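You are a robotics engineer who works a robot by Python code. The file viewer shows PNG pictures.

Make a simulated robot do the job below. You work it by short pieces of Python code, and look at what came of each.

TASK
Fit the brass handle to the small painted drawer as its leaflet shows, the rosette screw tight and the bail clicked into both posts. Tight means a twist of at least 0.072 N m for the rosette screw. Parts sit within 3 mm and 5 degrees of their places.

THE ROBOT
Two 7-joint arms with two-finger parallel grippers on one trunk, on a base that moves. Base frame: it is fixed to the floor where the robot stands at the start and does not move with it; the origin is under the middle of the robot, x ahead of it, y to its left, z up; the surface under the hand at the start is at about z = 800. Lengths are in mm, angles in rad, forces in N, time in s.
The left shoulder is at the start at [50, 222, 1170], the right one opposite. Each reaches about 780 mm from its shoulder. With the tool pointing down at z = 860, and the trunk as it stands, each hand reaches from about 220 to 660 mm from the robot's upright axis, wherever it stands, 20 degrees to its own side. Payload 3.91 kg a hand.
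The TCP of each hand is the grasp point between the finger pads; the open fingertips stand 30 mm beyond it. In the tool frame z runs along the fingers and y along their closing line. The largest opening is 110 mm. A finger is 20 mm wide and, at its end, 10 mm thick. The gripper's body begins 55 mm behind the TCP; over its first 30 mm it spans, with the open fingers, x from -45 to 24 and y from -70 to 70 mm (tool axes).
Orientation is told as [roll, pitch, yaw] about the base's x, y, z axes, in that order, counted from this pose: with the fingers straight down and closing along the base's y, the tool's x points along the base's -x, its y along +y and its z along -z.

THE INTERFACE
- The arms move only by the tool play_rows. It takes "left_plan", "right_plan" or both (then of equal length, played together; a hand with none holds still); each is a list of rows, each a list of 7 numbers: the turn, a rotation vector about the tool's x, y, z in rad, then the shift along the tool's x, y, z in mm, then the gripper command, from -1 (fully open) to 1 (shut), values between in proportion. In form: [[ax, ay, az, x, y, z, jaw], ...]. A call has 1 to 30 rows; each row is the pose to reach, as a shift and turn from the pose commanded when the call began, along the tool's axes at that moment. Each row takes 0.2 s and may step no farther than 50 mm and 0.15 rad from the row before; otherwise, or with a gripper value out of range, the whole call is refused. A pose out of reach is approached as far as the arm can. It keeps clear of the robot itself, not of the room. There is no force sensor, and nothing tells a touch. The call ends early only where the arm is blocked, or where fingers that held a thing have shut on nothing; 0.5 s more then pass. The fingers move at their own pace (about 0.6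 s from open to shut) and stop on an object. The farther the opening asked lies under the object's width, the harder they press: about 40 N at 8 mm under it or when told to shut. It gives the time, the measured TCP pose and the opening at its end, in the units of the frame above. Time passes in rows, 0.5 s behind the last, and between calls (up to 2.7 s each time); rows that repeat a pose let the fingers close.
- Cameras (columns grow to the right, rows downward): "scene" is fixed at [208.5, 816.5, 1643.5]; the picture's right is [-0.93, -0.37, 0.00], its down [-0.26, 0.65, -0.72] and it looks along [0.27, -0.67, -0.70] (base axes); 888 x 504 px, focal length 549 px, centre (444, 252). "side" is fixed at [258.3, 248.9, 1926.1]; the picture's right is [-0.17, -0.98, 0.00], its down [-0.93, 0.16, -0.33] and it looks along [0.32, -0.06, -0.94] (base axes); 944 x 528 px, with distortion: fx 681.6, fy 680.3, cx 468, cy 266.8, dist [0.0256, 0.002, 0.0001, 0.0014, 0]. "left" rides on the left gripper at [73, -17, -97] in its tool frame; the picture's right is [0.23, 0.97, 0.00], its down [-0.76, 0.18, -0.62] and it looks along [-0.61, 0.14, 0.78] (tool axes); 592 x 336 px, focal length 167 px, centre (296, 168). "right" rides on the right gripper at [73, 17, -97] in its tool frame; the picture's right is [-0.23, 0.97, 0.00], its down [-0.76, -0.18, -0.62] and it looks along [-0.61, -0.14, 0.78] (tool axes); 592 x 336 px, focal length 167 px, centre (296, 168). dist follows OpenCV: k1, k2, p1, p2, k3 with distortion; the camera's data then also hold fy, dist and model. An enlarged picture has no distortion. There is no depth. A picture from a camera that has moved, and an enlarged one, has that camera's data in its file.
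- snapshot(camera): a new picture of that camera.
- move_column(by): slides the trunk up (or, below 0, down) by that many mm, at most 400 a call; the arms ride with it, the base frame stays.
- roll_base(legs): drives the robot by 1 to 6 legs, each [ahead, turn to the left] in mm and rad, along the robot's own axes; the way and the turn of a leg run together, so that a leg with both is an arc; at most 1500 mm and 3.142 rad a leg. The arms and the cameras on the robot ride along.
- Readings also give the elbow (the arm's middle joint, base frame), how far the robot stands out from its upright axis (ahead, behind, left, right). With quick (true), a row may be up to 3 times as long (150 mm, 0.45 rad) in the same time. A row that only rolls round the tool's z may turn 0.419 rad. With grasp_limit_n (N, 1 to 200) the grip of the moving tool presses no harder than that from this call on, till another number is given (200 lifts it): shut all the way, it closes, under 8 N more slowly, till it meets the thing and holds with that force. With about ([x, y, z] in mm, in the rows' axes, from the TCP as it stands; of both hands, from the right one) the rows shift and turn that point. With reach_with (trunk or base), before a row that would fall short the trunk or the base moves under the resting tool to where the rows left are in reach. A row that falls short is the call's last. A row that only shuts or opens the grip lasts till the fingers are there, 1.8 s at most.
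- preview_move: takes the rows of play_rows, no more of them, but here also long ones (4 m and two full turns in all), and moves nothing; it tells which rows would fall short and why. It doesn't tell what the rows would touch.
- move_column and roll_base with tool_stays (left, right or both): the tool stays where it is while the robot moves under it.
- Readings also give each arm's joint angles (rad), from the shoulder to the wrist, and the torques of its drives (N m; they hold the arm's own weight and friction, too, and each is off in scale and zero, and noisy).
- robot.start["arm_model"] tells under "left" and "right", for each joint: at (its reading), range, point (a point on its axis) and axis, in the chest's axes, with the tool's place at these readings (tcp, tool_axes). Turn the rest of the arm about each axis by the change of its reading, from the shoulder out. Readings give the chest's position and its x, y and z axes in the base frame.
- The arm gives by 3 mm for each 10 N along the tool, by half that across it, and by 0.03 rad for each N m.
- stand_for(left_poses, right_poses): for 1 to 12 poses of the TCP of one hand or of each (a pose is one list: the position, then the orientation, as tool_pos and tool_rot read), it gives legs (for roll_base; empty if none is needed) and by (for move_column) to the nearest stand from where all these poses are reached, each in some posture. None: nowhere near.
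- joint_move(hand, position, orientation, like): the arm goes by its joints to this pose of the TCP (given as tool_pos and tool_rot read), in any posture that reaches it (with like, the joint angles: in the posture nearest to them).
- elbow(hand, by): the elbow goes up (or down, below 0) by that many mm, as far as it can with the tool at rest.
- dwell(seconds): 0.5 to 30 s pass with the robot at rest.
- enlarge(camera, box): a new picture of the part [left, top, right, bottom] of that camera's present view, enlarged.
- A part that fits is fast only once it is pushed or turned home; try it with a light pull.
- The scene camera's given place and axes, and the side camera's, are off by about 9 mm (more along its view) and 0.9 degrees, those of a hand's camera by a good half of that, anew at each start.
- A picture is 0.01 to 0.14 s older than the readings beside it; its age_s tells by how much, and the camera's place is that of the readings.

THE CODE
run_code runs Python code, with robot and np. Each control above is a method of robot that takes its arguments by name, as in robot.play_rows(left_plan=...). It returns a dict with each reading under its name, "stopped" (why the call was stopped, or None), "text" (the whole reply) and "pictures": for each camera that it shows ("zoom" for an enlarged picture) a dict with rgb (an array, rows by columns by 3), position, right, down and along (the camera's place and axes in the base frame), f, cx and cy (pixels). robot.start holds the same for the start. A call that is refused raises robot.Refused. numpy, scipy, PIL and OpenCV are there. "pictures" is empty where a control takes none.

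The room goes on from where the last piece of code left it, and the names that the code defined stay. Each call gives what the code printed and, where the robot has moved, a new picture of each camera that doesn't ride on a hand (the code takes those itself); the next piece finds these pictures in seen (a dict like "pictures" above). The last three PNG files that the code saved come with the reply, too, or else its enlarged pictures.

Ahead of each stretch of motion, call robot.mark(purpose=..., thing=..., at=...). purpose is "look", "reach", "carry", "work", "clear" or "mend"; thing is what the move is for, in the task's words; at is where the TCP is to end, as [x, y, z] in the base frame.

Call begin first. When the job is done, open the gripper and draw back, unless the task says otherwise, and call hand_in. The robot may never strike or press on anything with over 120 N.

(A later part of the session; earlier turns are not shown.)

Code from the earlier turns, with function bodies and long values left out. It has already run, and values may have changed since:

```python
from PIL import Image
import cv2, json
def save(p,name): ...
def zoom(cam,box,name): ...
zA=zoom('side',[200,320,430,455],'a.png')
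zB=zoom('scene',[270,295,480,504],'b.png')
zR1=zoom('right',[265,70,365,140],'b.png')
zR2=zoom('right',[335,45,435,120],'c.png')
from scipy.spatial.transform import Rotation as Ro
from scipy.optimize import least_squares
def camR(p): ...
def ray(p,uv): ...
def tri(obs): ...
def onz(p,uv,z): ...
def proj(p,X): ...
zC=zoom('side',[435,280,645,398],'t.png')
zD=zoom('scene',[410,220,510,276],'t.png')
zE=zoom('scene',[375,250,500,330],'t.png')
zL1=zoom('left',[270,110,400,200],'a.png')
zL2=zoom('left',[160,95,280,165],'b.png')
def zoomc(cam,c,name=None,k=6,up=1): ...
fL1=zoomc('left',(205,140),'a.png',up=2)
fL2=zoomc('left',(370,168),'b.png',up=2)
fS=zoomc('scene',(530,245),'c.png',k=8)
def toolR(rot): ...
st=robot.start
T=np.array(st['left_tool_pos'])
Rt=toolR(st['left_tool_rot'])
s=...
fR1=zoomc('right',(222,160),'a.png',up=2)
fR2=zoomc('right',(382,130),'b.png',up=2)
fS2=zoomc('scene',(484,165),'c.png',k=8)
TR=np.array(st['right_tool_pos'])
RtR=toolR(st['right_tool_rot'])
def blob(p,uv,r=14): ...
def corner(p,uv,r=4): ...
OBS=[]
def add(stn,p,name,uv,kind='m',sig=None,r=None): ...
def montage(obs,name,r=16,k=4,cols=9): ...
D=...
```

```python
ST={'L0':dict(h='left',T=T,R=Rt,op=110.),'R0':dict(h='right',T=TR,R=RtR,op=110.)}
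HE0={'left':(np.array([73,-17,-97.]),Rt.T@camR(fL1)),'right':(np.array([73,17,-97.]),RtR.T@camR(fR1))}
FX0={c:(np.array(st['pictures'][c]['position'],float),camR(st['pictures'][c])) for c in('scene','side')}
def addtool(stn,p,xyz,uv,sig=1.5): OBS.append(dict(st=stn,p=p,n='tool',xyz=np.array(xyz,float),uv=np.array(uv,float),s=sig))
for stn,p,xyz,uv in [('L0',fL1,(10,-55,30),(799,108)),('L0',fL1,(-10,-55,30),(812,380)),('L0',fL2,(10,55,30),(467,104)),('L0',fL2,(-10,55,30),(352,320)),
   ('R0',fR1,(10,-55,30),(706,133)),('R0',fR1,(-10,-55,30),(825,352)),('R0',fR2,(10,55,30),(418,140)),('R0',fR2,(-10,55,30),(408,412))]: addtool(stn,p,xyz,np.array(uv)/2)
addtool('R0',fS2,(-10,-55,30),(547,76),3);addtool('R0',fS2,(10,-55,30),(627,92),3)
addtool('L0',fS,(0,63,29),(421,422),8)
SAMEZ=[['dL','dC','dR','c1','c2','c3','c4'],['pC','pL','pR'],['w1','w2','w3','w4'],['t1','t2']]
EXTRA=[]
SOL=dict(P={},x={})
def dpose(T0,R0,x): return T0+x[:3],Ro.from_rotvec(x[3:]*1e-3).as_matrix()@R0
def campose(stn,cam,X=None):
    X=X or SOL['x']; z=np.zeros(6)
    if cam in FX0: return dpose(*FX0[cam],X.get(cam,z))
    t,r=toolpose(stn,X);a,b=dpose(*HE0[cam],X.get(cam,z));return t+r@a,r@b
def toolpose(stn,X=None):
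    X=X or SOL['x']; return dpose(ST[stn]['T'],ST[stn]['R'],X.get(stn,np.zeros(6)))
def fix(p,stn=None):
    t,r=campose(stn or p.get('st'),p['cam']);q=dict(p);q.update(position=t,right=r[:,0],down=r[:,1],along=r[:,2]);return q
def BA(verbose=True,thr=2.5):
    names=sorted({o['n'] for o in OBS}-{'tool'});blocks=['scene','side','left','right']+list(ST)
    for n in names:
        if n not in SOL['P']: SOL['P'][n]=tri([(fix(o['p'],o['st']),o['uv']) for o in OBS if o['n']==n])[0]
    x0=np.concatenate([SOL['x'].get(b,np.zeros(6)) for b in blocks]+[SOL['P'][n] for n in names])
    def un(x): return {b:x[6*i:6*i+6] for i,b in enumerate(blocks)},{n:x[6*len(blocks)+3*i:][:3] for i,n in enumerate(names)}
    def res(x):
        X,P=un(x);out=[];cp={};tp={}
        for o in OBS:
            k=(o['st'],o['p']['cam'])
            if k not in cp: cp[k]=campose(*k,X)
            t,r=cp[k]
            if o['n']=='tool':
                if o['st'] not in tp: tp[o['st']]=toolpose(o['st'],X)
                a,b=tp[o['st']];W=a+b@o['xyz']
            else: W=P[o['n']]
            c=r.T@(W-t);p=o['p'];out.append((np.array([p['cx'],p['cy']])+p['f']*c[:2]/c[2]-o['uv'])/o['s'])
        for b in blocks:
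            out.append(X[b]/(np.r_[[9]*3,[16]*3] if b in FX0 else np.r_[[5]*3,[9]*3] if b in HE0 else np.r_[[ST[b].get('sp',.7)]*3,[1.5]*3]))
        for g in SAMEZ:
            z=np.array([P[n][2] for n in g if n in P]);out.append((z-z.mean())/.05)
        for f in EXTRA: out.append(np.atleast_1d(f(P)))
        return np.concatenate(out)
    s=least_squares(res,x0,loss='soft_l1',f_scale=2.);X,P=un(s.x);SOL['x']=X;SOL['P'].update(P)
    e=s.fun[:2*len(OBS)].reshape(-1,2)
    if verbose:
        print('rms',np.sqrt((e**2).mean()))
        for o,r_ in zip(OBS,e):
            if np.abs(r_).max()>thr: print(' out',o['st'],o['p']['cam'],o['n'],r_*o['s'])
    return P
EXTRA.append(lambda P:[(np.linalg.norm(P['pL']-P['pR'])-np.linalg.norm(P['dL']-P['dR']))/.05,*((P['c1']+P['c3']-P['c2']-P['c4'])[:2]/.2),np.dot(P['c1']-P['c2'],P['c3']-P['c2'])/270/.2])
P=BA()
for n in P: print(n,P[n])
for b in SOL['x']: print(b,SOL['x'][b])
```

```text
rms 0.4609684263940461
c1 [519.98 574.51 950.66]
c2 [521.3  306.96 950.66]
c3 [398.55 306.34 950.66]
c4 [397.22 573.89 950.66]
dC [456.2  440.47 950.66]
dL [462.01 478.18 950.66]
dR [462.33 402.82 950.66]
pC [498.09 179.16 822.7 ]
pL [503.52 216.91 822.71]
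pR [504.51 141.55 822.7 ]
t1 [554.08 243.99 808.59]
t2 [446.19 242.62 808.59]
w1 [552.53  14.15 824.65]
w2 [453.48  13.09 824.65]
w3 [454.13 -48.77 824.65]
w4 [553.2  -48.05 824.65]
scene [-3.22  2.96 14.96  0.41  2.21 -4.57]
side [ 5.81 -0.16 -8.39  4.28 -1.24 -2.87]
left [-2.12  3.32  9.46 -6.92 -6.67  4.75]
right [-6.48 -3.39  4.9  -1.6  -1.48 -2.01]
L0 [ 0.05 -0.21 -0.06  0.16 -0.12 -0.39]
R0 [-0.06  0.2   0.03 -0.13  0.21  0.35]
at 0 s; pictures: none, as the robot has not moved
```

```python
sc=dict(st['pictures']['scene'],cam='scene');sd=dict(st['pictures']['side'],cam='side')
print('table corners',onz(fix(sc),(397,163),803),onz(fix(sd),(703,163),803),onz(fix(sd),(780,351),803),'wall foot',onz(fix(sc),(540,372),0),onz(fix(sc),(500,364),0))
print('screw top',tri([(fix(zD),(440,143)),(fix(zR1,'R0'),(190,221)),(fix(fL1,'L0'),(114,85))]))
print('post far',tri([(fix(zD),(287,153)),(fix(zR1,'R0'),(255,280)),(fix(zC),(707,105))]))
print('post near',tri([(fix(zD),(528,217)),(fix(zR1,'R0'),(227,146)),(fix(fL1,'L0'),(145,42))]))
for n,uv in dict(top=(226,209),bot=(254,374),l=(91,296),r=(382,258),railA1=(178,214),railA2=(215,394),railB1=(263,197),railB2=(300,377)).items(): print(n,onz(fix(zC),uv,822.7))
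def Rz(a): return Ro.from_euler('z',a).as_matrix()
R00=np.diag([-1,1,-1.])
CMD={'left':[T.copy(),R00.copy(),-1.],'right':[TR.copy(),R00.copy(),-1.]}
def jaw(op): return float(np.clip(1-2*op/110.,-1,1))
def rows_for(h,poses):
    T0,R0_,_=CMD[h]
    return [[*Ro.from_matrix(R0_.T@R).as_rotvec(),*(R0_.T@(np.array(t)-T0)),j] for t,R,j in poses]
def fl(rows): return [[float(v) for v in r] for r in rows]
pv=robot.preview_move(left_plan=fl(rows_for('left',[((500,179,900),Rz(np.pi/2)@R00,-1),((500,179,848),Rz(np.pi/2)@R00,-1),((480,230,1030),Rz(np.pi/2)@R00,-1),((458,440,990),Rz(np.pi/2)@R00,-1),((480,230,1030),Rz(np.pi/2)@R00,-1),((503,-32,860),Rz(np.pi/2)@R00,-1),((537,-2,860),Rz(np.pi/2)@R00,-1)])))
print(pv)
```

```text
table corners [ 771.98 -269.67  803.  ] [ 769.82 -272.82  803.  ] [ 411.01 -297.85  803.  ] wall foot [ 291.42 -325.96    0.  ] [ 433.08 -305.6     0.  ]
screw top (array([502.64, -28.87, 834.12]), array([1.14, 0.33, 0.96]))
post far (array([535.04,  -3.95, 841.53]), array([0.4 , 0.74, 1.04]))
post near (array([471.29,  -4.9 , 841.13]), array([0.66, 0.3 , 0.83]))
top [532.85 178.34 822.7 ]
bot [470.04 179.66 822.7 ]
l [509.24 233.46 822.7 ]
r [504.26 124.87 822.7 ]
railA1 [534.13 196.29 822.7 ]
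railA2 [465.33 195.05 822.7 ]
railB1 [534.92 163.9  822.7 ]
railB2 [465.98 163.31 822.7 ]
{'stopped': None, 'text': 'left hand would fall short: row 1, 2, 3, 6, 7 (row 1: joint 1, 2 at its end (1 is at the shoulder); short by 49.0 mm and 0.192 rad; the last pose is in reach with the trunk moved by 50.0 mm; with reach_with the robot looks for a place from which the rows are in reach)', 'left hand would fall short': 'row 1, 2, 3, 6, 7 (row 1: joint 1, 2 at its end (1 is at the shoulder); short by 49.0 mm and 0.192 rad; the last pose is in reach with the trunk moved by 50.0 mm; with reach_with the robot looks for a place from which the rows are in reach)', 'pictures': {}}
at 0 s; pictures: scene, side
```

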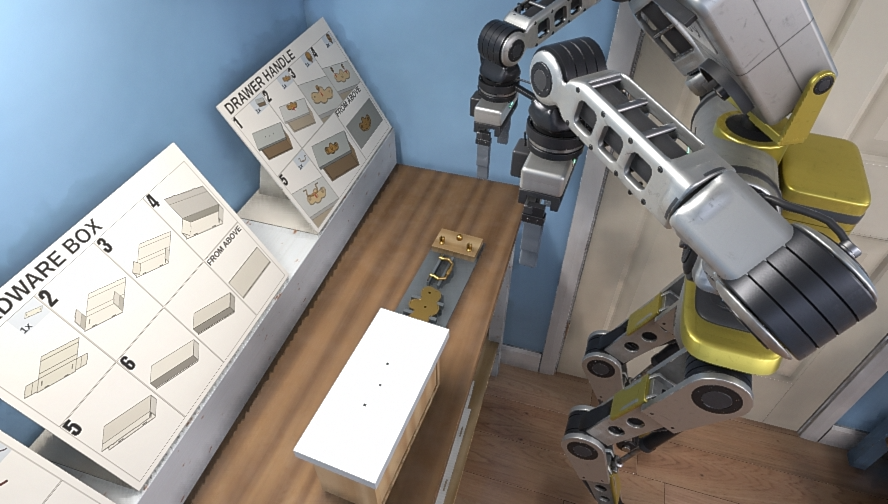

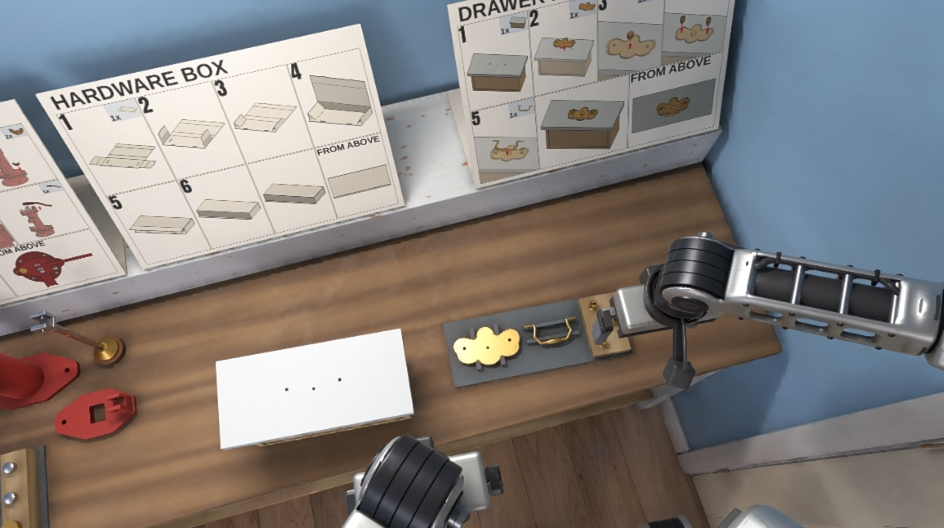

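```python
AM=st['arm_model']
CH=np.array(st['chest position'])
def fk(h,q,ch=None):
    m=AM[h];R=np.eye(3);t=np.zeros(3);pts=[];axs=[]
    for i in range(7):
        p=np.array(m['point'][i]);a=np.array(m['axis'][i]);a=a/np.linalg.norm(a)
        pts.append(R@p+t);axs.append(R@a)
        r=Ro.from_rotvec(a*(q[i]-m['at'][i])).as_matrix()
        t=R@(p-r@p)+t;R=R@r
    c=CH if ch is None else np.array(ch)
    return R@m['tcp']+t+c,R@np.array(m['tool_axes']).T,np.array(pts)+c,np.array(axs)
def ik(h,pos,R,q0,el=None,w=.02,ch=None):
    rg=np.array(AM[h]['range'])
    def f(q):
        t,r,p,_=fk(h,q,ch)
        return np.r_[t-pos,300*Ro.from_matrix(r@R.T).as_rotvec(),(w*(p[3]-el) if el is not None else .3*(q-q0))]
    s=least_squares(f,np.clip(q0,rg[:,0]+1e-3,rg[:,1]-1e-3),bounds=(rg[:,0],rg[:,1]));return s.x,np.linalg.norm(s.fun[:6]),fk(h,s.x,ch)[2][3]
qn=np.array([1.2,.5,-1.2,1.2,1.3,-1.3,0])
for sg in(1,-1):
  print()
  q=qn*[1,1,sg,1,sg,1,1]; q[5]=1.3; q[4]*=-1
  for pos in[(501,179,950),(501,179,848),(458,440,980),(503,-30,858),(536,-4,865),(480,200,1020)]:
    q,e,el=ik('left',np.array(pos),Rz(np.pi/2)@R00,q,el=np.array([200,500,1350]),w=.002);print(pos,q,round(e,2),el)
qR=np.array(st['right_joint angles'])
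for pos in[(300,-60,1150),(280,-40,1180),(300,-40,1230)]:
  for yaw in(0,.5):
    print(pos,yaw,*ik('right',np.array(pos),Rz(yaw)@R00,qR,el=np.array([220,-235,1400]),w=.005))
print(onz(fix(sd),(686,468),0),onz(fix(sd),(668,420),0))
zoom('side',[620,150,944,528],'a.png');zoom('scene',[480,0,888,400],'b.png')
```

```text
(501, 179, 950) [ 1.94  0.51 -2.25  1.51 -1.18  1.13 -0.77] 0.0 [ 302.97  354.73 1255.05]
(501, 179, 848) [ 1.73  0.45 -2.3   1.41 -1.28  0.96 -0.76] 0.0 [ 322.68  338.66 1199.4 ]
(458, 440, 980) [ 2.25  1.04 -2.57  1.46 -1.19  1.24 -1.38] 0.0 [ 184.71  474.09 1256.5 ]
(503, -30, 858) [ 1.59 -0.08 -2.12  1.   -1.23  1.13 -0.57] 0.0 [ 344.73  180.93 1165.46]
(536, -4, 865) [ 1.58 -0.07 -2.13  0.86 -1.18  1.16 -0.72] 0.0 [ 345.13  184.42 1161.77]
(480, 200, 1020) [ 2.12  0.62 -2.23  1.62 -1.13  1.26 -0.79] 0.0 [ 270.92  382.19 1290.17]

(501, 179, 950) [ 2.12 -0.4   2.57  1.97  1.75  0.82  3.  ] 158.61 [ 296.04  116.49 1299.52]
(501, 179, 848) [ 1.84 -0.4   2.57  1.79  1.91  0.75  3.  ] 136.29 [ 322.02  116.49 1227.7 ]
(458, 440, 980) [ 1.78 -0.23  1.84  1.78  1.57  1.32  3.  ] 87.14 [ 337.92  172.76 1226.6 ]
(503, -30, 858) [ 1.67 -0.4   2.57  1.51  1.98  0.93  3.  ] 277.7 [ 327.91  116.49 1180.43]
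(536, -4, 865) [ 1.69 -0.4   2.57  1.49  1.99  0.87  3.  ] 262.5 [ 327.56  116.49 1187.37]
(480, 200, 1020) [ 2.33 -0.4   2.57  2.12  1.63  0.82  3.  ] 161.21 [ 263.38  116.49 1348.3 ]
(300, -60, 1150) 0 [ 2.69  0.36 -2.13  2.03  2.54 -1.23  1.17] 0.0025875184136306077 [ 182.07 -310.57 1421.56]
(300, -60, 1150) 0.5 [ 2.69  0.36 -2.13  2.03  2.54 -1.23  0.67] 0.0025882619658841514 [ 182.07 -310.59 1421.56]
(280, -40, 1180) 0 [ 2.62  0.37 -1.92  1.98  2.51 -1.37  1.31] 0.002428919222856053 [ 196.42 -313.03 1412.55]
(280, -40, 1180) 0.5 [ 2.62  0.37 -1.92  1.98  2.51 -1.37  0.82] 0.0024295372861998506 [ 196.42 -313.05 1412.55]
(300, -40, 1230) 0 [ 2.59  0.37 -1.85  1.79  2.52 -1.55  1.26] 0.0022570725748112825 [ 202.02 -311.36 1409.71]
(300, -40, 1230) 0.5 [ 2.59  0.37 -1.85  1.79  2.52 -1.55  0.77] 0.0022576523854406475 [ 202.02 -311.38 1409.7 ]
[ 254.66 -338.49    0.  ] [ 386.26 -325.25    0.  ]
at 0 s; pictures: a.png, b.png
```

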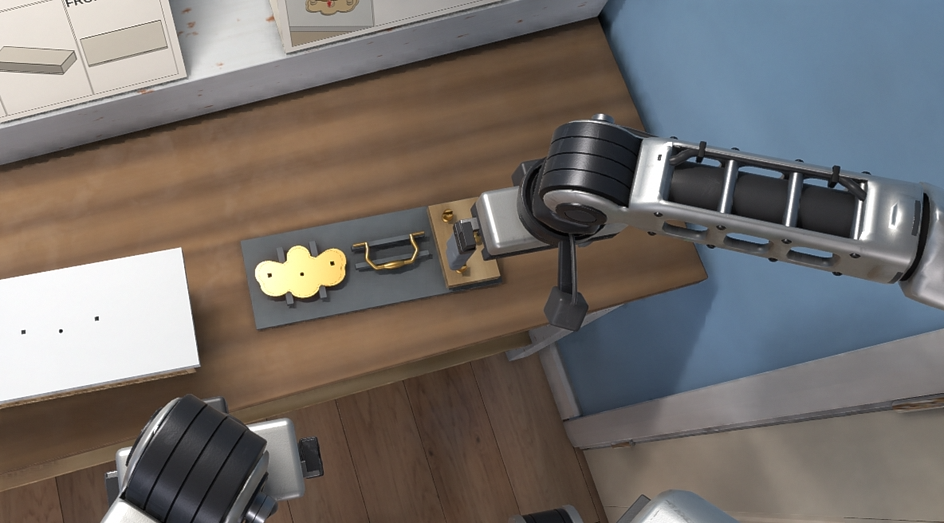

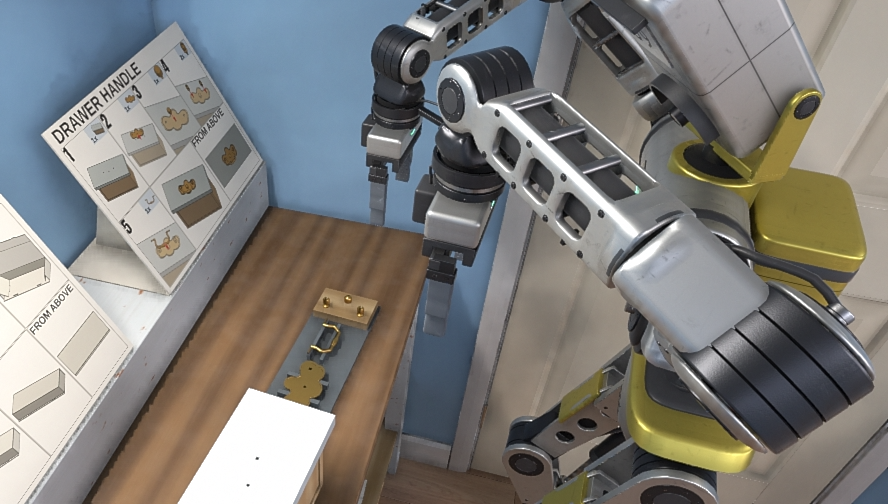

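```python
for pos in[(290,-90,1150),(270,-80,1170),(290,-70,1200)]:
    q,e,el=ik('right',np.array(pos),R00,qR,el=np.array([160,-235,1440]),w=.05);print(pos,q,e,el)
    for s_ in(.25,.5,.75):
        t,r,p,_=fk('right',qR+s_*(q-qR));print('   ',t,p[3],p[5])
qL=np.array(st['left_joint angles'])
for el in([300,400,1230],[280,420,1200],[300,380,1260]):
    q1,e,el=ik('left',np.array([501,179,930]),Rz(np.pi/2)@R00,np.array([1.94,.51,-2.25,1.51,-1.18,1.13,-.77]),el=np.array(el),w=.05);print(q1,e,el)
    for s_ in np.linspace(0,1,6):
        t,r,p,_=fk('left',qL+s_*(q1-qL));print('   ',t,p[3],r[:,2])
```

```text
(290, -90, 1150) [ 2.97  0.27 -2.42  2.11  2.78 -1.1   0.88] 0.24458645641881946 [ 114.52 -289.18 1452.8 ]
    [ 400.27  -23.79 1122.71] [ 250.   -256.64 1387.61] [ 398.36  -20.52 1312.67]
    [ 365.04  -45.78 1137.32] [ 208.83 -267.45 1417.56] [ 363.06  -40.66 1327.24]
    [ 328.13  -68.51 1146.33] [ 163.14 -278.31 1439.52] [ 327.06  -64.18 1336.28]
(270, -80, 1170) [ 2.97  0.33 -2.3   2.11  2.76 -1.19  0.98] 0.27998488568297436 [ 112.18 -304.22 1449.32]
    [ 396.93  -21.87 1130.9 ] [ 249.31 -260.6  1387.57] [ 395.13  -20.46 1320.89]
    [ 356.76  -40.92 1151.85] [ 207.36 -275.24 1416.93] [ 354.68  -38.54 1341.82]
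    [ 314.06  -60.63 1164.83] [ 161.04 -289.8  1437.73] [ 312.72  -58.51 1354.82]
(290, -70, 1200) [ 2.96  0.28 -2.31  1.96  2.81 -1.29  0.92] 0.215858486541959 [ 114.56 -290.26 1452.53]
    [ 402.33  -21.09 1136.24] [ 249.95 -257.01 1387.6 ] [ 401.    -18.7  1326.22]
    [ 367.47  -38.06 1164.08] [ 208.74 -268.12 1417.49] [ 365.95  -34.38 1354.04]
    [ 329.71  -54.65 1185.34] [ 163.08 -279.21 1439.35] [ 328.75  -51.55 1375.31]
[ 1.79  0.57 -2.06  1.5  -1.35  1.22 -0.73] 0.09632748937341912 [ 305.48  368.65 1215.95]
    [ 281.32  288.95 1214.61] [  58.5   462.89 1346.51] [-0. -0. -1.]
    [ 317.1   359.13 1165.61] [  36.33  508.83 1253.38] [ 0.1  -0.34 -0.93]
    [ 369.01  351.54 1080.26] [  77.1   519.79 1165.49] [ 0.1  -0.57 -0.82]
    [ 422.25  270.2  1004.34] [ 161.58  495.23 1122.95] [-0.03 -0.61 -0.79]
    [455.98 186.44 950.61] [ 250.56  441.5  1143.37] [-0.12 -0.42 -0.9 ]
    [500.94 179.05 930.03] [ 305.48  368.65 1215.95] [ 0. -0. -1.]
[ 1.66  0.61 -1.87  1.5  -1.47  1.33 -0.71] 0.14758954153462808 [ 303.26  378.45 1187.48]
    [ 281.32  288.95 1214.61] [  58.5   462.89 1346.51] [-0. -0. -1.]
    [ 316.29  363.07 1168.34] [  37.19  507.9  1256.62] [ 0.1  -0.3  -0.95]
    [ 365.16  366.44 1083.65] [  73.26  520.15 1169.54] [ 0.1  -0.5  -0.86]
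    [ 419.69  296.85 1005.17] [ 151.82  498.68 1120.83] [-0.   -0.55 -0.83]
    [459.01 211.15 951.9 ] [ 240.07  448.52 1128.67] [-0.1  -0.39 -0.92]
    [500.91 179.09 930.03] [ 303.26  378.45 1187.48] [ 0. -0. -1.]
[ 1.89  0.51 -2.24  1.5  -1.22  1.11 -0.76] 0.08940878649794874 [ 307.05  354.15 1242.88]
    [ 281.32  288.95 1214.61] [  58.5   462.89 1346.51] [-0. -0. -1.]
    [ 318.04  354.22 1162.63] [  36.22  510.01 1249.23] [ 0.1  -0.39 -0.92]
    [ 372.82  334.04 1077.21] [  82.76  519.08 1160.16] [ 0.08 -0.63 -0.77]
    [ 423.1   240.09 1004.  ] [ 173.57  490.19 1124.2 ] [-0.06 -0.67 -0.74]
    [450.41 159.72 948.22] [ 262.33  431.37 1157.51] [-0.16 -0.46 -0.87]
    [500.95 179.05 930.03] [ 307.05  354.15 1242.88] [ 0. -0. -1.]
at 0 s; pictures: none, as the robot has not moved
```

```python
for pos in[(370,0,1250),(350,0,1270),(340,-5,1290)]:
    q,e,el=ik('right',np.array(pos),R00,qR,el=np.array([215,-200,1400]),w=.05);print(pos,q,e,el)
    for s_ in(.25,.5,.75):
        t,r,p,_=fk('right',qR+s_*(q-qR));print('   ',t,p[3],p[5])
q1,e,el=ik('left',np.array([499,179,1000]),Rz(np.pi/2)@R00,np.array([1.94,.51,-2.25,1.51,-1.18,1.13,-.77]),el=np.array([280,420,1240]),w=.05);print(q1,e,el)
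for s_ in np.linspace(0,1,6):
    t,r,p,_=fk('left',qL+s_*(q1-qL));print('   ',t,p[3],r[:,2])
```

```text
(370, 0, 1250) [ 2.62  0.11 -2.07  1.4   2.64 -1.57  1.  ] 0.12763575232280475 [ 206.29 -236.99 1422.88]
    [ 423.59   -4.46 1140.57] [ 268.07 -243.68 1371.31] [ 423.2    -3.56 1330.56]
    [ 409.73   -3.4  1178.41] [ 249.08 -241.45 1390.35] [ 409.34   -2.25 1368.41]
    [ 391.82   -1.83 1215.02] [ 228.43 -239.22 1407.59] [ 391.6    -1.   1405.02]
(350, 0, 1270) [ 2.61  0.15 -1.95  1.4   2.59 -1.65  1.08] 0.15367715208428098 [ 207.04 -247.64 1421.55]
    [ 420.17   -2.88 1146.68] [ 268.16 -246.31 1370.91] [ 419.72   -2.92 1336.68]
    [ 401.72   -1.21 1190.  ] [ 249.33 -246.73 1389.59] [ 401.3    -1.39 1380.  ]
    [ 378.22   -0.12 1231.29] [ 228.9  -247.17 1406.51] [ 378.01   -0.34 1421.29]
(340, -5, 1290) [ 2.59  0.18 -1.86  1.38  2.56 -1.72  1.13] 0.17154749899361751 [ 208.76 -254.72 1419.62]
    [ 419.03   -2.6  1152.05] [ 268.49 -248.03 1370.34] [ 418.68   -3.04 1342.05]
    [ 398.44   -1.6  1200.63] [ 250.05 -250.21 1388.5 ] [ 398.21   -2.37 1390.63]
    [ 371.93   -2.24 1246.87] [ 230.09 -252.44 1404.97] [ 371.92   -2.94 1436.87]
[ 1.84  0.62 -1.9   1.52 -1.34  1.41 -0.72] 0.12849410534665148 [ 295.57  380.05 1230.22]
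    [ 281.32  288.95 1214.61] [  58.5   462.89 1346.51] [-0. -0. -1.]
    [ 310.16  359.63 1176.1 ] [  34.1   507.83 1256.37] [ 0.1  -0.31 -0.94]
    [ 358.24  358.57 1104.75] [  72.8   520.18 1171.51] [ 0.1  -0.53 -0.84]
    [ 414.74  287.51 1044.35] [ 155.52  499.02 1131.86] [-0.02 -0.59 -0.81]
    [ 456.09  204.42 1007.79] [ 242.88  449.38 1155.09] [-0.11 -0.41 -0.91]
    [ 498.92  179.08 1000.02] [ 295.57  380.05 1230.22] [ 0. -0. -1.]
at 0 s; pictures: none, as the robot has not moved
```

```python
def show(r,h='left'):
    print('t',r.get('time_s'),'stop',r['stopped'],'pos',r[h+'_tool_pos'],'rot',r[h+'_tool_rot'],'op',r[h+'_opening'],'\n q',r[h+'_joint angles'],'tau',r[h+'_joint torques'],'el',r[h+'_elbow'],'chest',r['chest position'])
qp,e,el=ik('right',np.array((370,0,1250)),R00,qR,el=np.array([215,-200,1400]),w=.05)
robot.mark(purpose='clear',thing='the brass handle parts',at=[370,0,1250])
r=robot.joint_move(hand='right',position=[370,0,1250],orientation=[0,0,0],like=[float(v) for v in qp]);show(r,'right');show(r)
if not r['stopped']:
    robot.mark(purpose='reach',thing='the brass rosette plate',at=[501,179,1000])
    r=robot.joint_move(hand='left',position=[501,179,1000],orientation=[0,0,np.pi/2+.012],like=[float(v) for v in q1]);show(r);print(r['text'])
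    s=robot.snapshot(camera='left');save(s['pictures']['left'],'a.png')
```

```text
t 1.3 stop None pos [368.7, 0.8, 1251.1] rot [0.0, -0.004, 0.001] op 109.9 
 q [2.564, 0.14, -1.977, 1.401, 2.559, -1.599, 1.061] tau [8.25, 2.91, 3.96, -4.35, -0.07, 0.03, 0.02] el [219.5, -247.9, 1412.8] chest [-0.4, 0.6, 1169.9]
t 1.3 stop None pos [281.8, 288.9, 1215.1] rot [0.0, 0.0, 0.001] op 109.9 
 q [0.045, 2.169, 0.548, 2.056, -0.759, 1.724, -2.431] tau [4.5, 5.57, 2.87, -3.05, -0.09, -0.08, 0.06] el [60.2, 461.4, 1346.7] chest [-0.4, 0.6, 1169.9]
t 5.7 stop None pos [501.1, 179.1, 999.0] rot [0.002, -0.001, 1.581] op 109.9 
 q [1.81, 0.623, -1.859, 1.513, -1.368, 1.44, -0.712] tau [13.57, -0.39, 4.98, -0.88, -0.08, 0.06, 0.03] el [298.9, 381.4, 1224.6] chest [-0.6, 0.7, 1169.4]
time_s: 5.7
left_tool_pos: [501.1, 179.1, 999.0]
left_tool_rot: [0.002, -0.001, 1.581]
left_opening: 109.9
left_joint angles: [1.81, 0.623, -1.859, 1.513, -1.368, 1.44, -0.712]
left_joint torques: [13.57, -0.39, 4.98, -0.88, -0.08, 0.06, 0.03]
left_elbow: [298.9, 381.4, 1224.6]
right_tool_pos: [368.8, 0.5, 1249.4]
right_tool_rot: [0.0, -0.004, -0.001]
right_opening: 109.9
right_joint angles: [2.557, 0.143, -1.969, 1.401, 2.55, -1.604, 1.066]
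right_joint torques: [8.69, 2.93, 3.89, -4.52, -0.01, -0.06, -0.03]
right_elbow: [224.0, -245.6, 1413.0]
trunk travel left (down, up): [-412.0, 70.0]
robot x, y, heading: [-0.4, 4.1, 0.001]
stands out: [571.0, 293.0, 451.0, 314.0]
chest position: [-0.6, 0.7, 1169.4]
chest axes: [[1.0, 0.0, 0.0], [0.0, 1.0, -0.0001], [0.0, 0.0001, 1.0]]
at 6 s; pictures: scene, side, a.png
```

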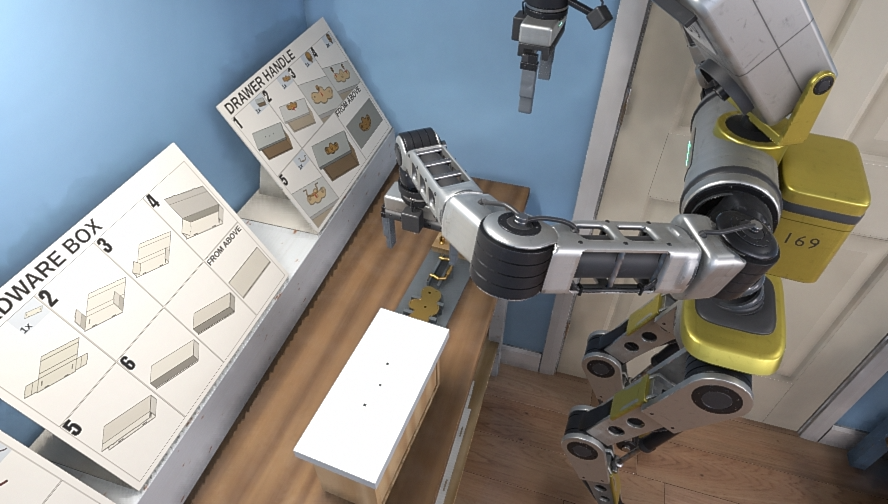

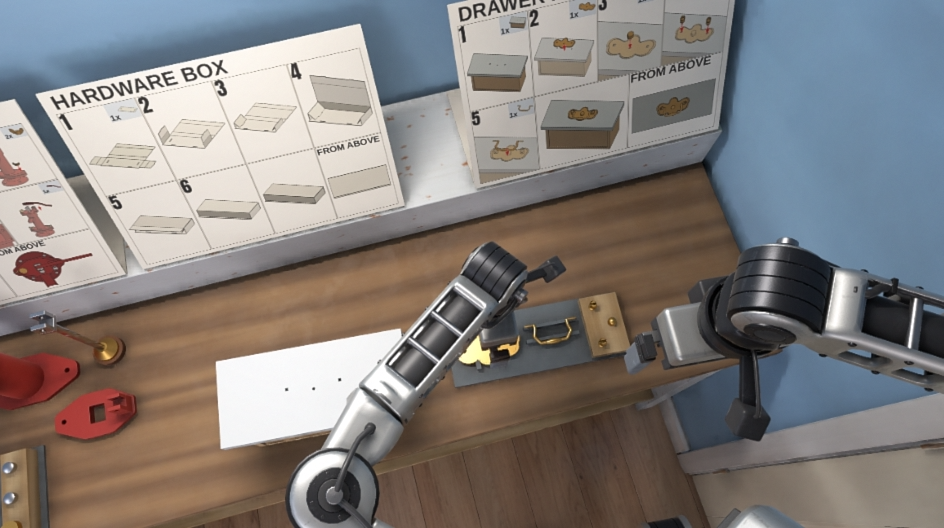

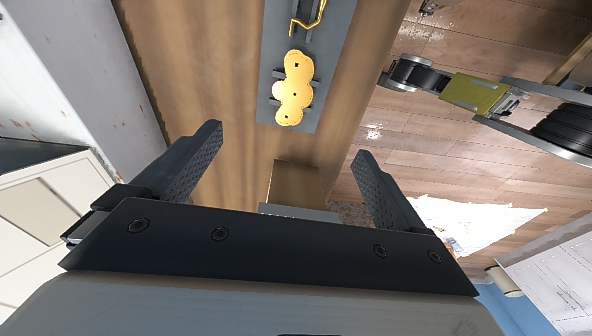

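```python
CMD['left']=[np.array([501,179,1000.]),Rz(np.pi/2+.012)@R00,-1.];CMD['right']=[np.array([370,0,1250.]),R00.copy(),-1.]
def station(name,r,h='left'):
    p=robot.snapshot(camera=h)['pictures'][h]
    Rr=toolR(r[h+'_tool_rot']);Rc=camR(p)@HE0[h][1].T;Tc=p['position']-Rc@HE0[h][0]
    Tf,Rf,_,_=fk(h,np.array(r[h+'_joint angles']),r['chest position'])
    Rm=Ro.from_matrix([Rr,Rc,Rf]).mean().as_matrix();Tr=np.array(r[h+'_tool_pos'])
    print(name,'cmd',CMD[h][0],'read',Tr,'cam',Tc,'fk',Tf)
    ST[name]=dict(h=h,T=(Tr+Tc+2*Tf)/4,R=Rm,op=r[h+'_opening'],sp=.5,cmd=(CMD[h][0].copy(),CMD[h][1].copy()))
BASEI={'left':dict(f=166.67,cx=296,cy=168),'right':dict(f=166.67,cx=296,cy=168),'scene':dict(f=548.8,cx=444,cy=252),'side':dict(f=681.6,cx=468,cy=266.8)}
def look(stn,cam,X,name=None,k=6,up=1):
    c=proj(fix(dict(BASEI[cam],cam=cam),stn),X);p=zoomc(cam,c,name,k,up);p['st']=stn;return p
def auto(stn,cam,names,out='m.png'):
    n0=len(OBS)
    for n in names:
        X=SOL['P'][n];p=look(stn,cam,X);q=fix(p);uv=proj(q,X)
        ppm=p['f']/((X-q['position'])@q['along'])
        if n[0] in 'dpq':
            rr=int(5.5*ppm);uv=blob(p,uv,int(8*ppm));add(stn,p,n,uv,'h',r=rr)
        else:
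            uv=corner(p,uv,12);add(stn,p,n,uv,'c',sig=1.)
    if out: montage(OBS[n0:],out,r=32,k=3,cols=6)
station('L1',r)
auto('L1','left',['pC','pL','pR','t1','t2'])
z1=look('L1','left',SOL['P']['pC'],'a.png',k=3,up=2)
z2=look(None,'side',(503,30,825),'b.png',k=6)
```

```text
L1 cmd [ 501.  179. 1000.] read [501.1 179.1 999. ] cam [ 500.55  178.86 1000.77] fk [500.15 179.71 999.75]
at 6 s; pictures: m.png, a.png, b.png
```

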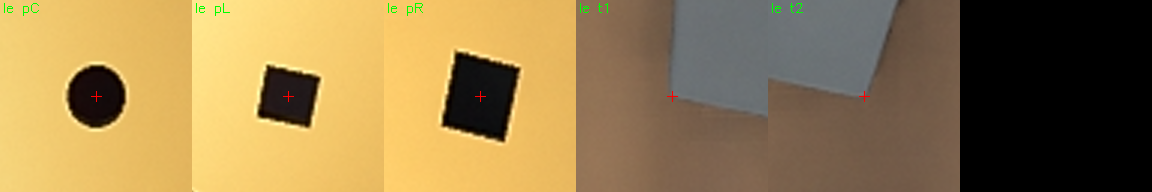

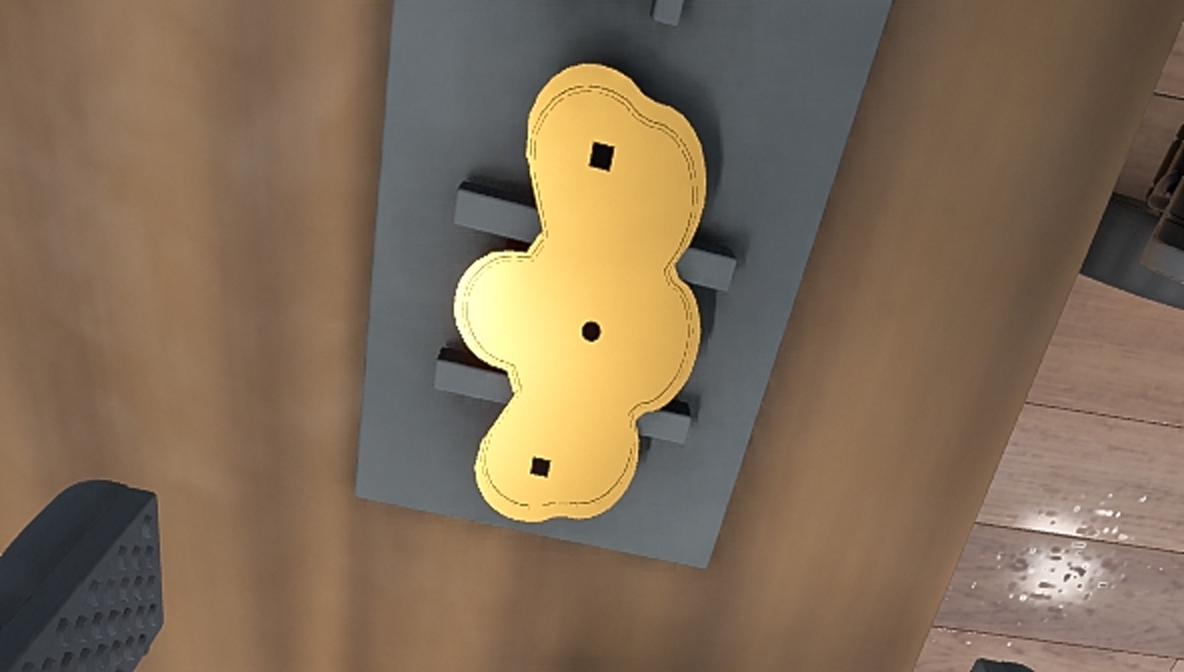

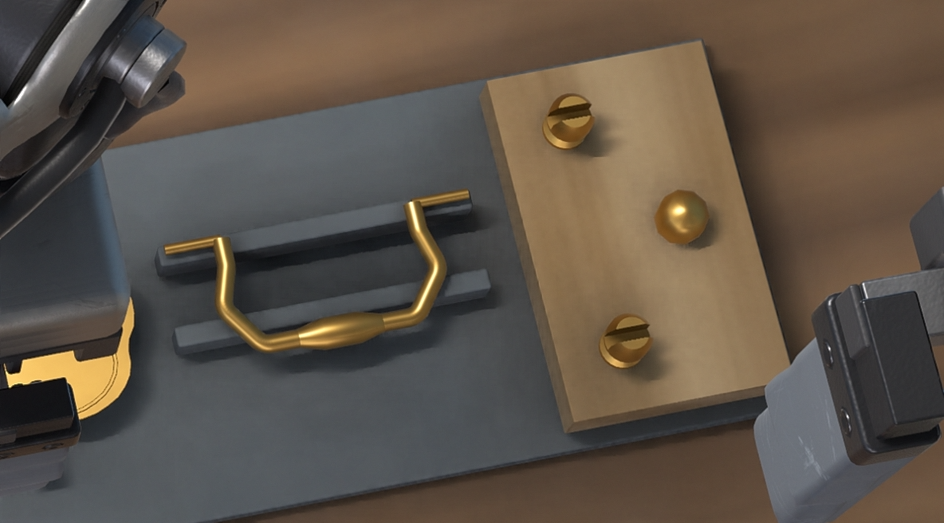

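```python
for n,(a,b,c) in dict(r1=((460,187),(282,193),(287,281)),r2=((454,222),(263,197),(279,295)),r3=((737,262),(320,373),(487,338)),r4=((728,292),(300,377),(479,354)),r5=((439,360),(178,213),(236,369)),r6=((434,388),(160,216),(228,385)),r7=((691,419),(215,393),(441,430)),r8=((685,444),(195,396),(433,447))).items():
    add('L1',z1,n,np.array(a)/2,sig=1);add(None,zC,n,b);add(None,zE,n,c)
SAMEZ.append(['r%d'%i for i in range(1,9)])
add(None,z2,'w4',(702,40));add(None,z2,'w1',(485,79));add(None,z2,'w2',(571,421))
P=BA()
for n in P: print(n,P[n])
for b in SOL['x']: print(b,SOL['x'][b])
for n,uv in dict(top=(454,300),bot=(701,345)).items(): print(n,onz(fix(z1),np.array(uv)/2,P['pC'][2]-1))
```

```text
rms 0.47127964712902704
c1 [520.62 575.54 949.21]
c2 [521.71 307.11 949.21]
c3 [398.56 306.6  949.21]
c4 [397.45 575.01 949.21]
dC [456.51 441.1  949.21]
dL [462.36 478.9  949.21]
dR [462.62 403.37 949.21]
pC [498.39 178.97 820.58]
pL [503.89 216.8  820.58]
pR [504.77 141.28 820.58]
r1 [535.99 155.87 817.88]
r2 [535.96 163.09 817.89]
r3 [466.91 155.37 817.89]
r4 [466.84 162.56 817.89]
r5 [535.59 195.94 817.88]
r6 [535.56 202.97 817.89]
r7 [466.56 195.   817.89]
r8 [466.42 202.16 817.89]
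t1 [554.7  243.99 806.13]
t2 [446.45 242.69 806.12]
w1 [553.13  13.53 822.47]
w2 [453.65  12.62 822.47]
w3 [454.15 -49.67 822.47]
w4 [553.72 -49.14 822.47]
scene [-3.46  4.39 16.63  1.37  2.63 -4.82]
side [ 4.87 -0.29 -6.93  4.64 -1.69 -3.91]
left [-2.28  3.25  9.3  -7.13 -5.13  4.2 ]
right [-6.61 -2.88  4.95  1.33 -0.73 -0.69]
L0 [-0.01 -0.17 -0.22  0.26 -0.06 -0.96]
R0 [-0.22  0.29 -0.31 -0.18  0.26  0.31]
L1 [ 0.12 -0.07  0.26 -0.01 -0.24  0.78]
top [533.41 179.88 819.58]
bot [470.13 175.91 819.58]
at 6 s; pictures: none, as the robot has not moved
```

```python
from scipy.interpolate import PchipInterpolator, CubicSpline
def Y(yaw): return Rz(yaw)@R00
def play(poses,h='left',**kw):
    out=None
    for i in range(0,len(poses),30):
        ch=poses[i:i+30]
        out=robot.play_rows(**{h+'_plan':fl(rows_for(h,ch))},**kw)
        CMD[h]=[np.array(ch[-1][0],float),ch[-1][1],ch[-1][2]]
        if out['stopped'] or 'short' in out['text']: print('!!',out['text']);break
    return out
def path(pts,R=None,op=None,v=40,w=.13,h='left',n=None,j=None):
    T0,R0_,j0=CMD[h];R=R0_ if R is None else R;j1=j if j is not None else j0 if op is None else jaw(op)
    P_=np.array([T0]+[np.array(p,float) for p in pts]);d=np.r_[0,np.cumsum(np.maximum(np.linalg.norm(np.diff(P_,axis=0),axis=1),1e-3))]
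    f=PchipInterpolator(d,P_);rv=Ro.from_matrix(R@R0_.T).as_rotvec()
    N=n or 1
    while True:
        u=np.arange(N+1)/N;s=.45*u+.55*(3*u**2-2*u**3);Q=f(s*d[-1])
        if np.linalg.norm(np.diff(Q,axis=0),axis=1).max()<=v and np.diff(s).max()*np.linalg.norm(rv)<=w: break
        N+=1
    return [(Q[i],Ro.from_rotvec(rv*s[i]).as_matrix()@R0_,j1) for i in range(1,N+1)]
robot.mark(purpose='reach',thing='the brass rosette plate',at=[501.7,179,846.3])
r=play(path([(501.7,179,860)],op=78));show(r)
station('L2',r);auto('L2','left',['pC','pL','pR'])
z3=look('L2','left',SOL['P']['pC']+[0,-8,0],'a.png',k=2.6,up=2)
z4=look(None,'scene',SOL['P']['pC'],'b.png',k=7)
```

```text
t 7.1 stop None pos [501.9, 178.2, 858.9] rot [0.004, -0.002, 1.582] op 78.0 
 q [1.553, 0.562, -1.96, 1.419, -1.524, 1.178, -0.709] tau [13.2, 0.0, 4.97, -0.27, 0.02, -0.07, 0.0] el [309.8, 364.0, 1161.3] chest [0.4, 0.6, 1172.9]
L2 cmd [501.7 179.  860. ] read [501.9 178.2 858.9] cam [501.67 179.31 861.59] fk [502.15 179.53 860.39]
at 7 s; pictures: scene, side, m.png, a.png, b.png
```

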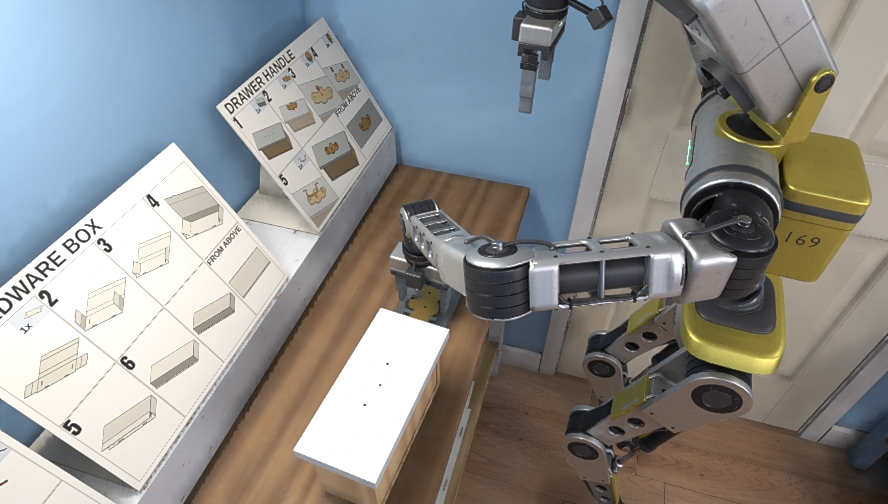

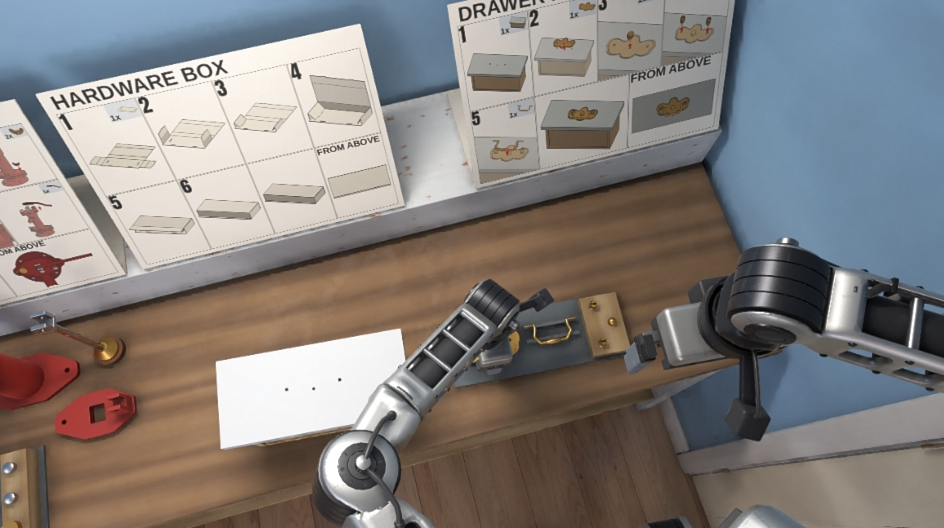

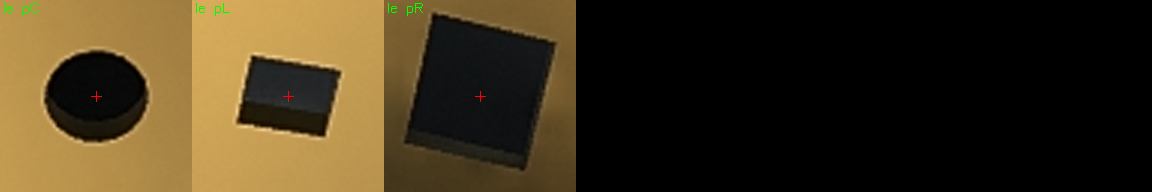

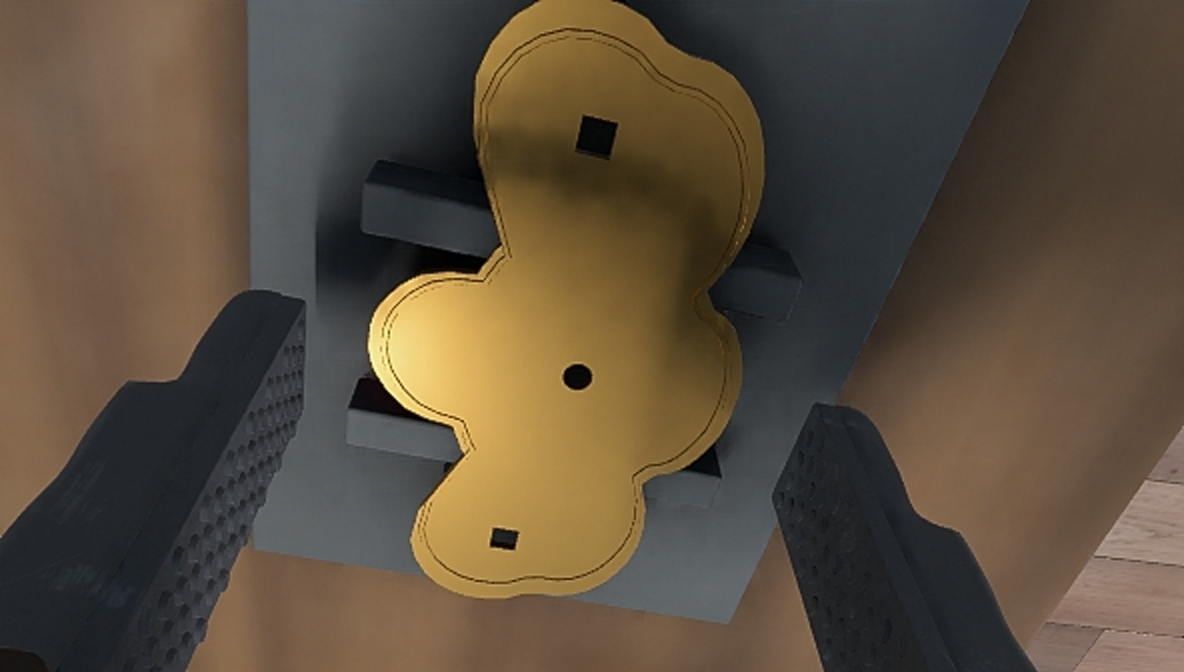

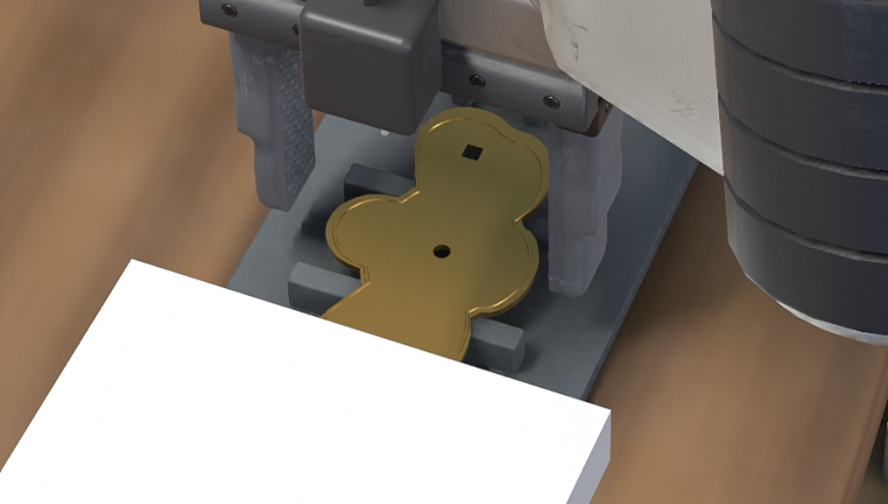

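```python
for xyz,uv in[((10,-39,30),(306,299)),((-10,-39,30),(305,412)),((10,39,30),(815,402)),((-10,39,30),(771,496))]: addtool('L2',z3,xyz,np.array(uv)/2,1.)
addtool('L2',z4,(-10,-39,30),(289,212),2);addtool('L2',z4,(10,-39,30),(316,163),2);addtool('L2',z4,(-10,39,30),(549,290),2)
for n,uv in dict(r1=(364,181),r2=(360,232),r3=(802,281),r4=(783,321),r5=(348,405),r6=(346,443),r7=(722,478),t1=(252,548),t2=(731,625)).items(): add('L2',z3,n,np.array(uv)/2,sig=1)
P=BA()
for n in ['pC','pL','pR','r1','t1','dC','dL','dR','w1']: print(n,P[n])
for b in SOL['x']: print(b,SOL['x'][b])
print(toolpose('L2')[0])
for n,uv in dict(top=(367,340),bot=(739,402)).items(): print(n,onz(fix(z3),np.array(uv)/2,P['pC'][2]-1))
```

```text
rms 0.5447943917900531
pC [498.55 179.02 820.41]
pL [504.07 216.89 820.41]
pR [504.88 141.43 820.43]
r1 [536.33 155.87 817.58]
t1 [554.95 243.94 806.27]
dC [456.63 441.12 949.21]
dL [462.49 478.88 949.21]
dR [462.73 403.42 949.21]
w1 [553.29  13.6  822.17]
scene [-3.46  3.96 16.33  1.8   2.17 -5.  ]
side [ 4.22  0.14 -7.56  4.41 -2.52 -4.3 ]
left [-2.21  3.23  9.34 -7.26 -5.88  4.26]
right [-6.58 -2.84  4.97  1.46 -1.04 -0.38]
L0 [ 0.02 -0.13 -0.47  0.45  0.25 -1.19]
R0 [-0.21  0.43 -0.51 -0.08  0.25  0.22]
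L1 [ 0.25 -0.08  0.06 -0.1  -0.46  0.51]
L2 [-0.15 -0.08  0.43  0.25  0.06  0.64]
[501.82 179.07 860.75]
top [533.6  180.7  819.41]
bot [470.11 177.88 819.41]
at 7 s; pictures: none, as the robot has not moved
```

```python
ps=path([(501.7,179,845.4)],v=8)
ps+=[(ps[-1][0],ps[-1][1],1.)]
r=play(ps,grasp_limit_n=25);show(r)
station('L3',r)
z5=look('L3','left',SOL['P']['pC']+[0,-8,0],'a.png',k=2.4,up=2)
z6=look(None,'scene',SOL['P']['pC'],'b.png',k=7)
def holes(stn,W,cam='left'):
    out=[];ob=[]
    for X in W:
        p=look(stn,cam,X);q=fix(p);uv=proj(q,X);ppm=p['f']/((X-q['position'])@q['along'])
        uv=blob(p,uv,int(7*ppm));uv=blob(p,uv,int(5.2*ppm));out.append((q,uv));ob.append(dict(p=p,uv=uv,n=''))
    montage(ob,'m.png',r=40,k=4,cols=3);return out
H=holes('L3',[P['pC'],P['pL'],P['pR']])
t,R_=toolpose('L3');print(t)
PT=[R_.T@(onz(q,uv,820.41)-t) for q,uv in H]
for (q,uv),a in zip(H,PT): print(onz(q,uv,820.41),a)
```

```text
t 8.9 stop None pos [501.1, 178.7, 845.1] rot [-0.001, -0.002, 1.581] op 61.1 
 q [1.524, 0.55, -1.965, 1.396, -1.538, 1.154, -0.712] tau [13.54, 0.64, 4.79, 0.06, -0.02, -0.06, 0.02] el [312.1, 364.5, 1153.0] chest [0.4, 0.6, 1172.9]
L3 cmd [501.7 179.  845.4] read [501.1 178.7 845.1] cam [501.08 177.55 845.86] fk [502.53 179.09 846.34]
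[501.81 178.61 845.91]
[498.35 178.57 820.41] [ 0.05  3.46 25.5 ]
[503.86 216.27 820.41] [-37.58  -2.5   25.59]
[504.59 141.27 820.41] [37.42 -2.34 25.42]
at 9 s; pictures: scene, side, a.png, b.png, m.png
```

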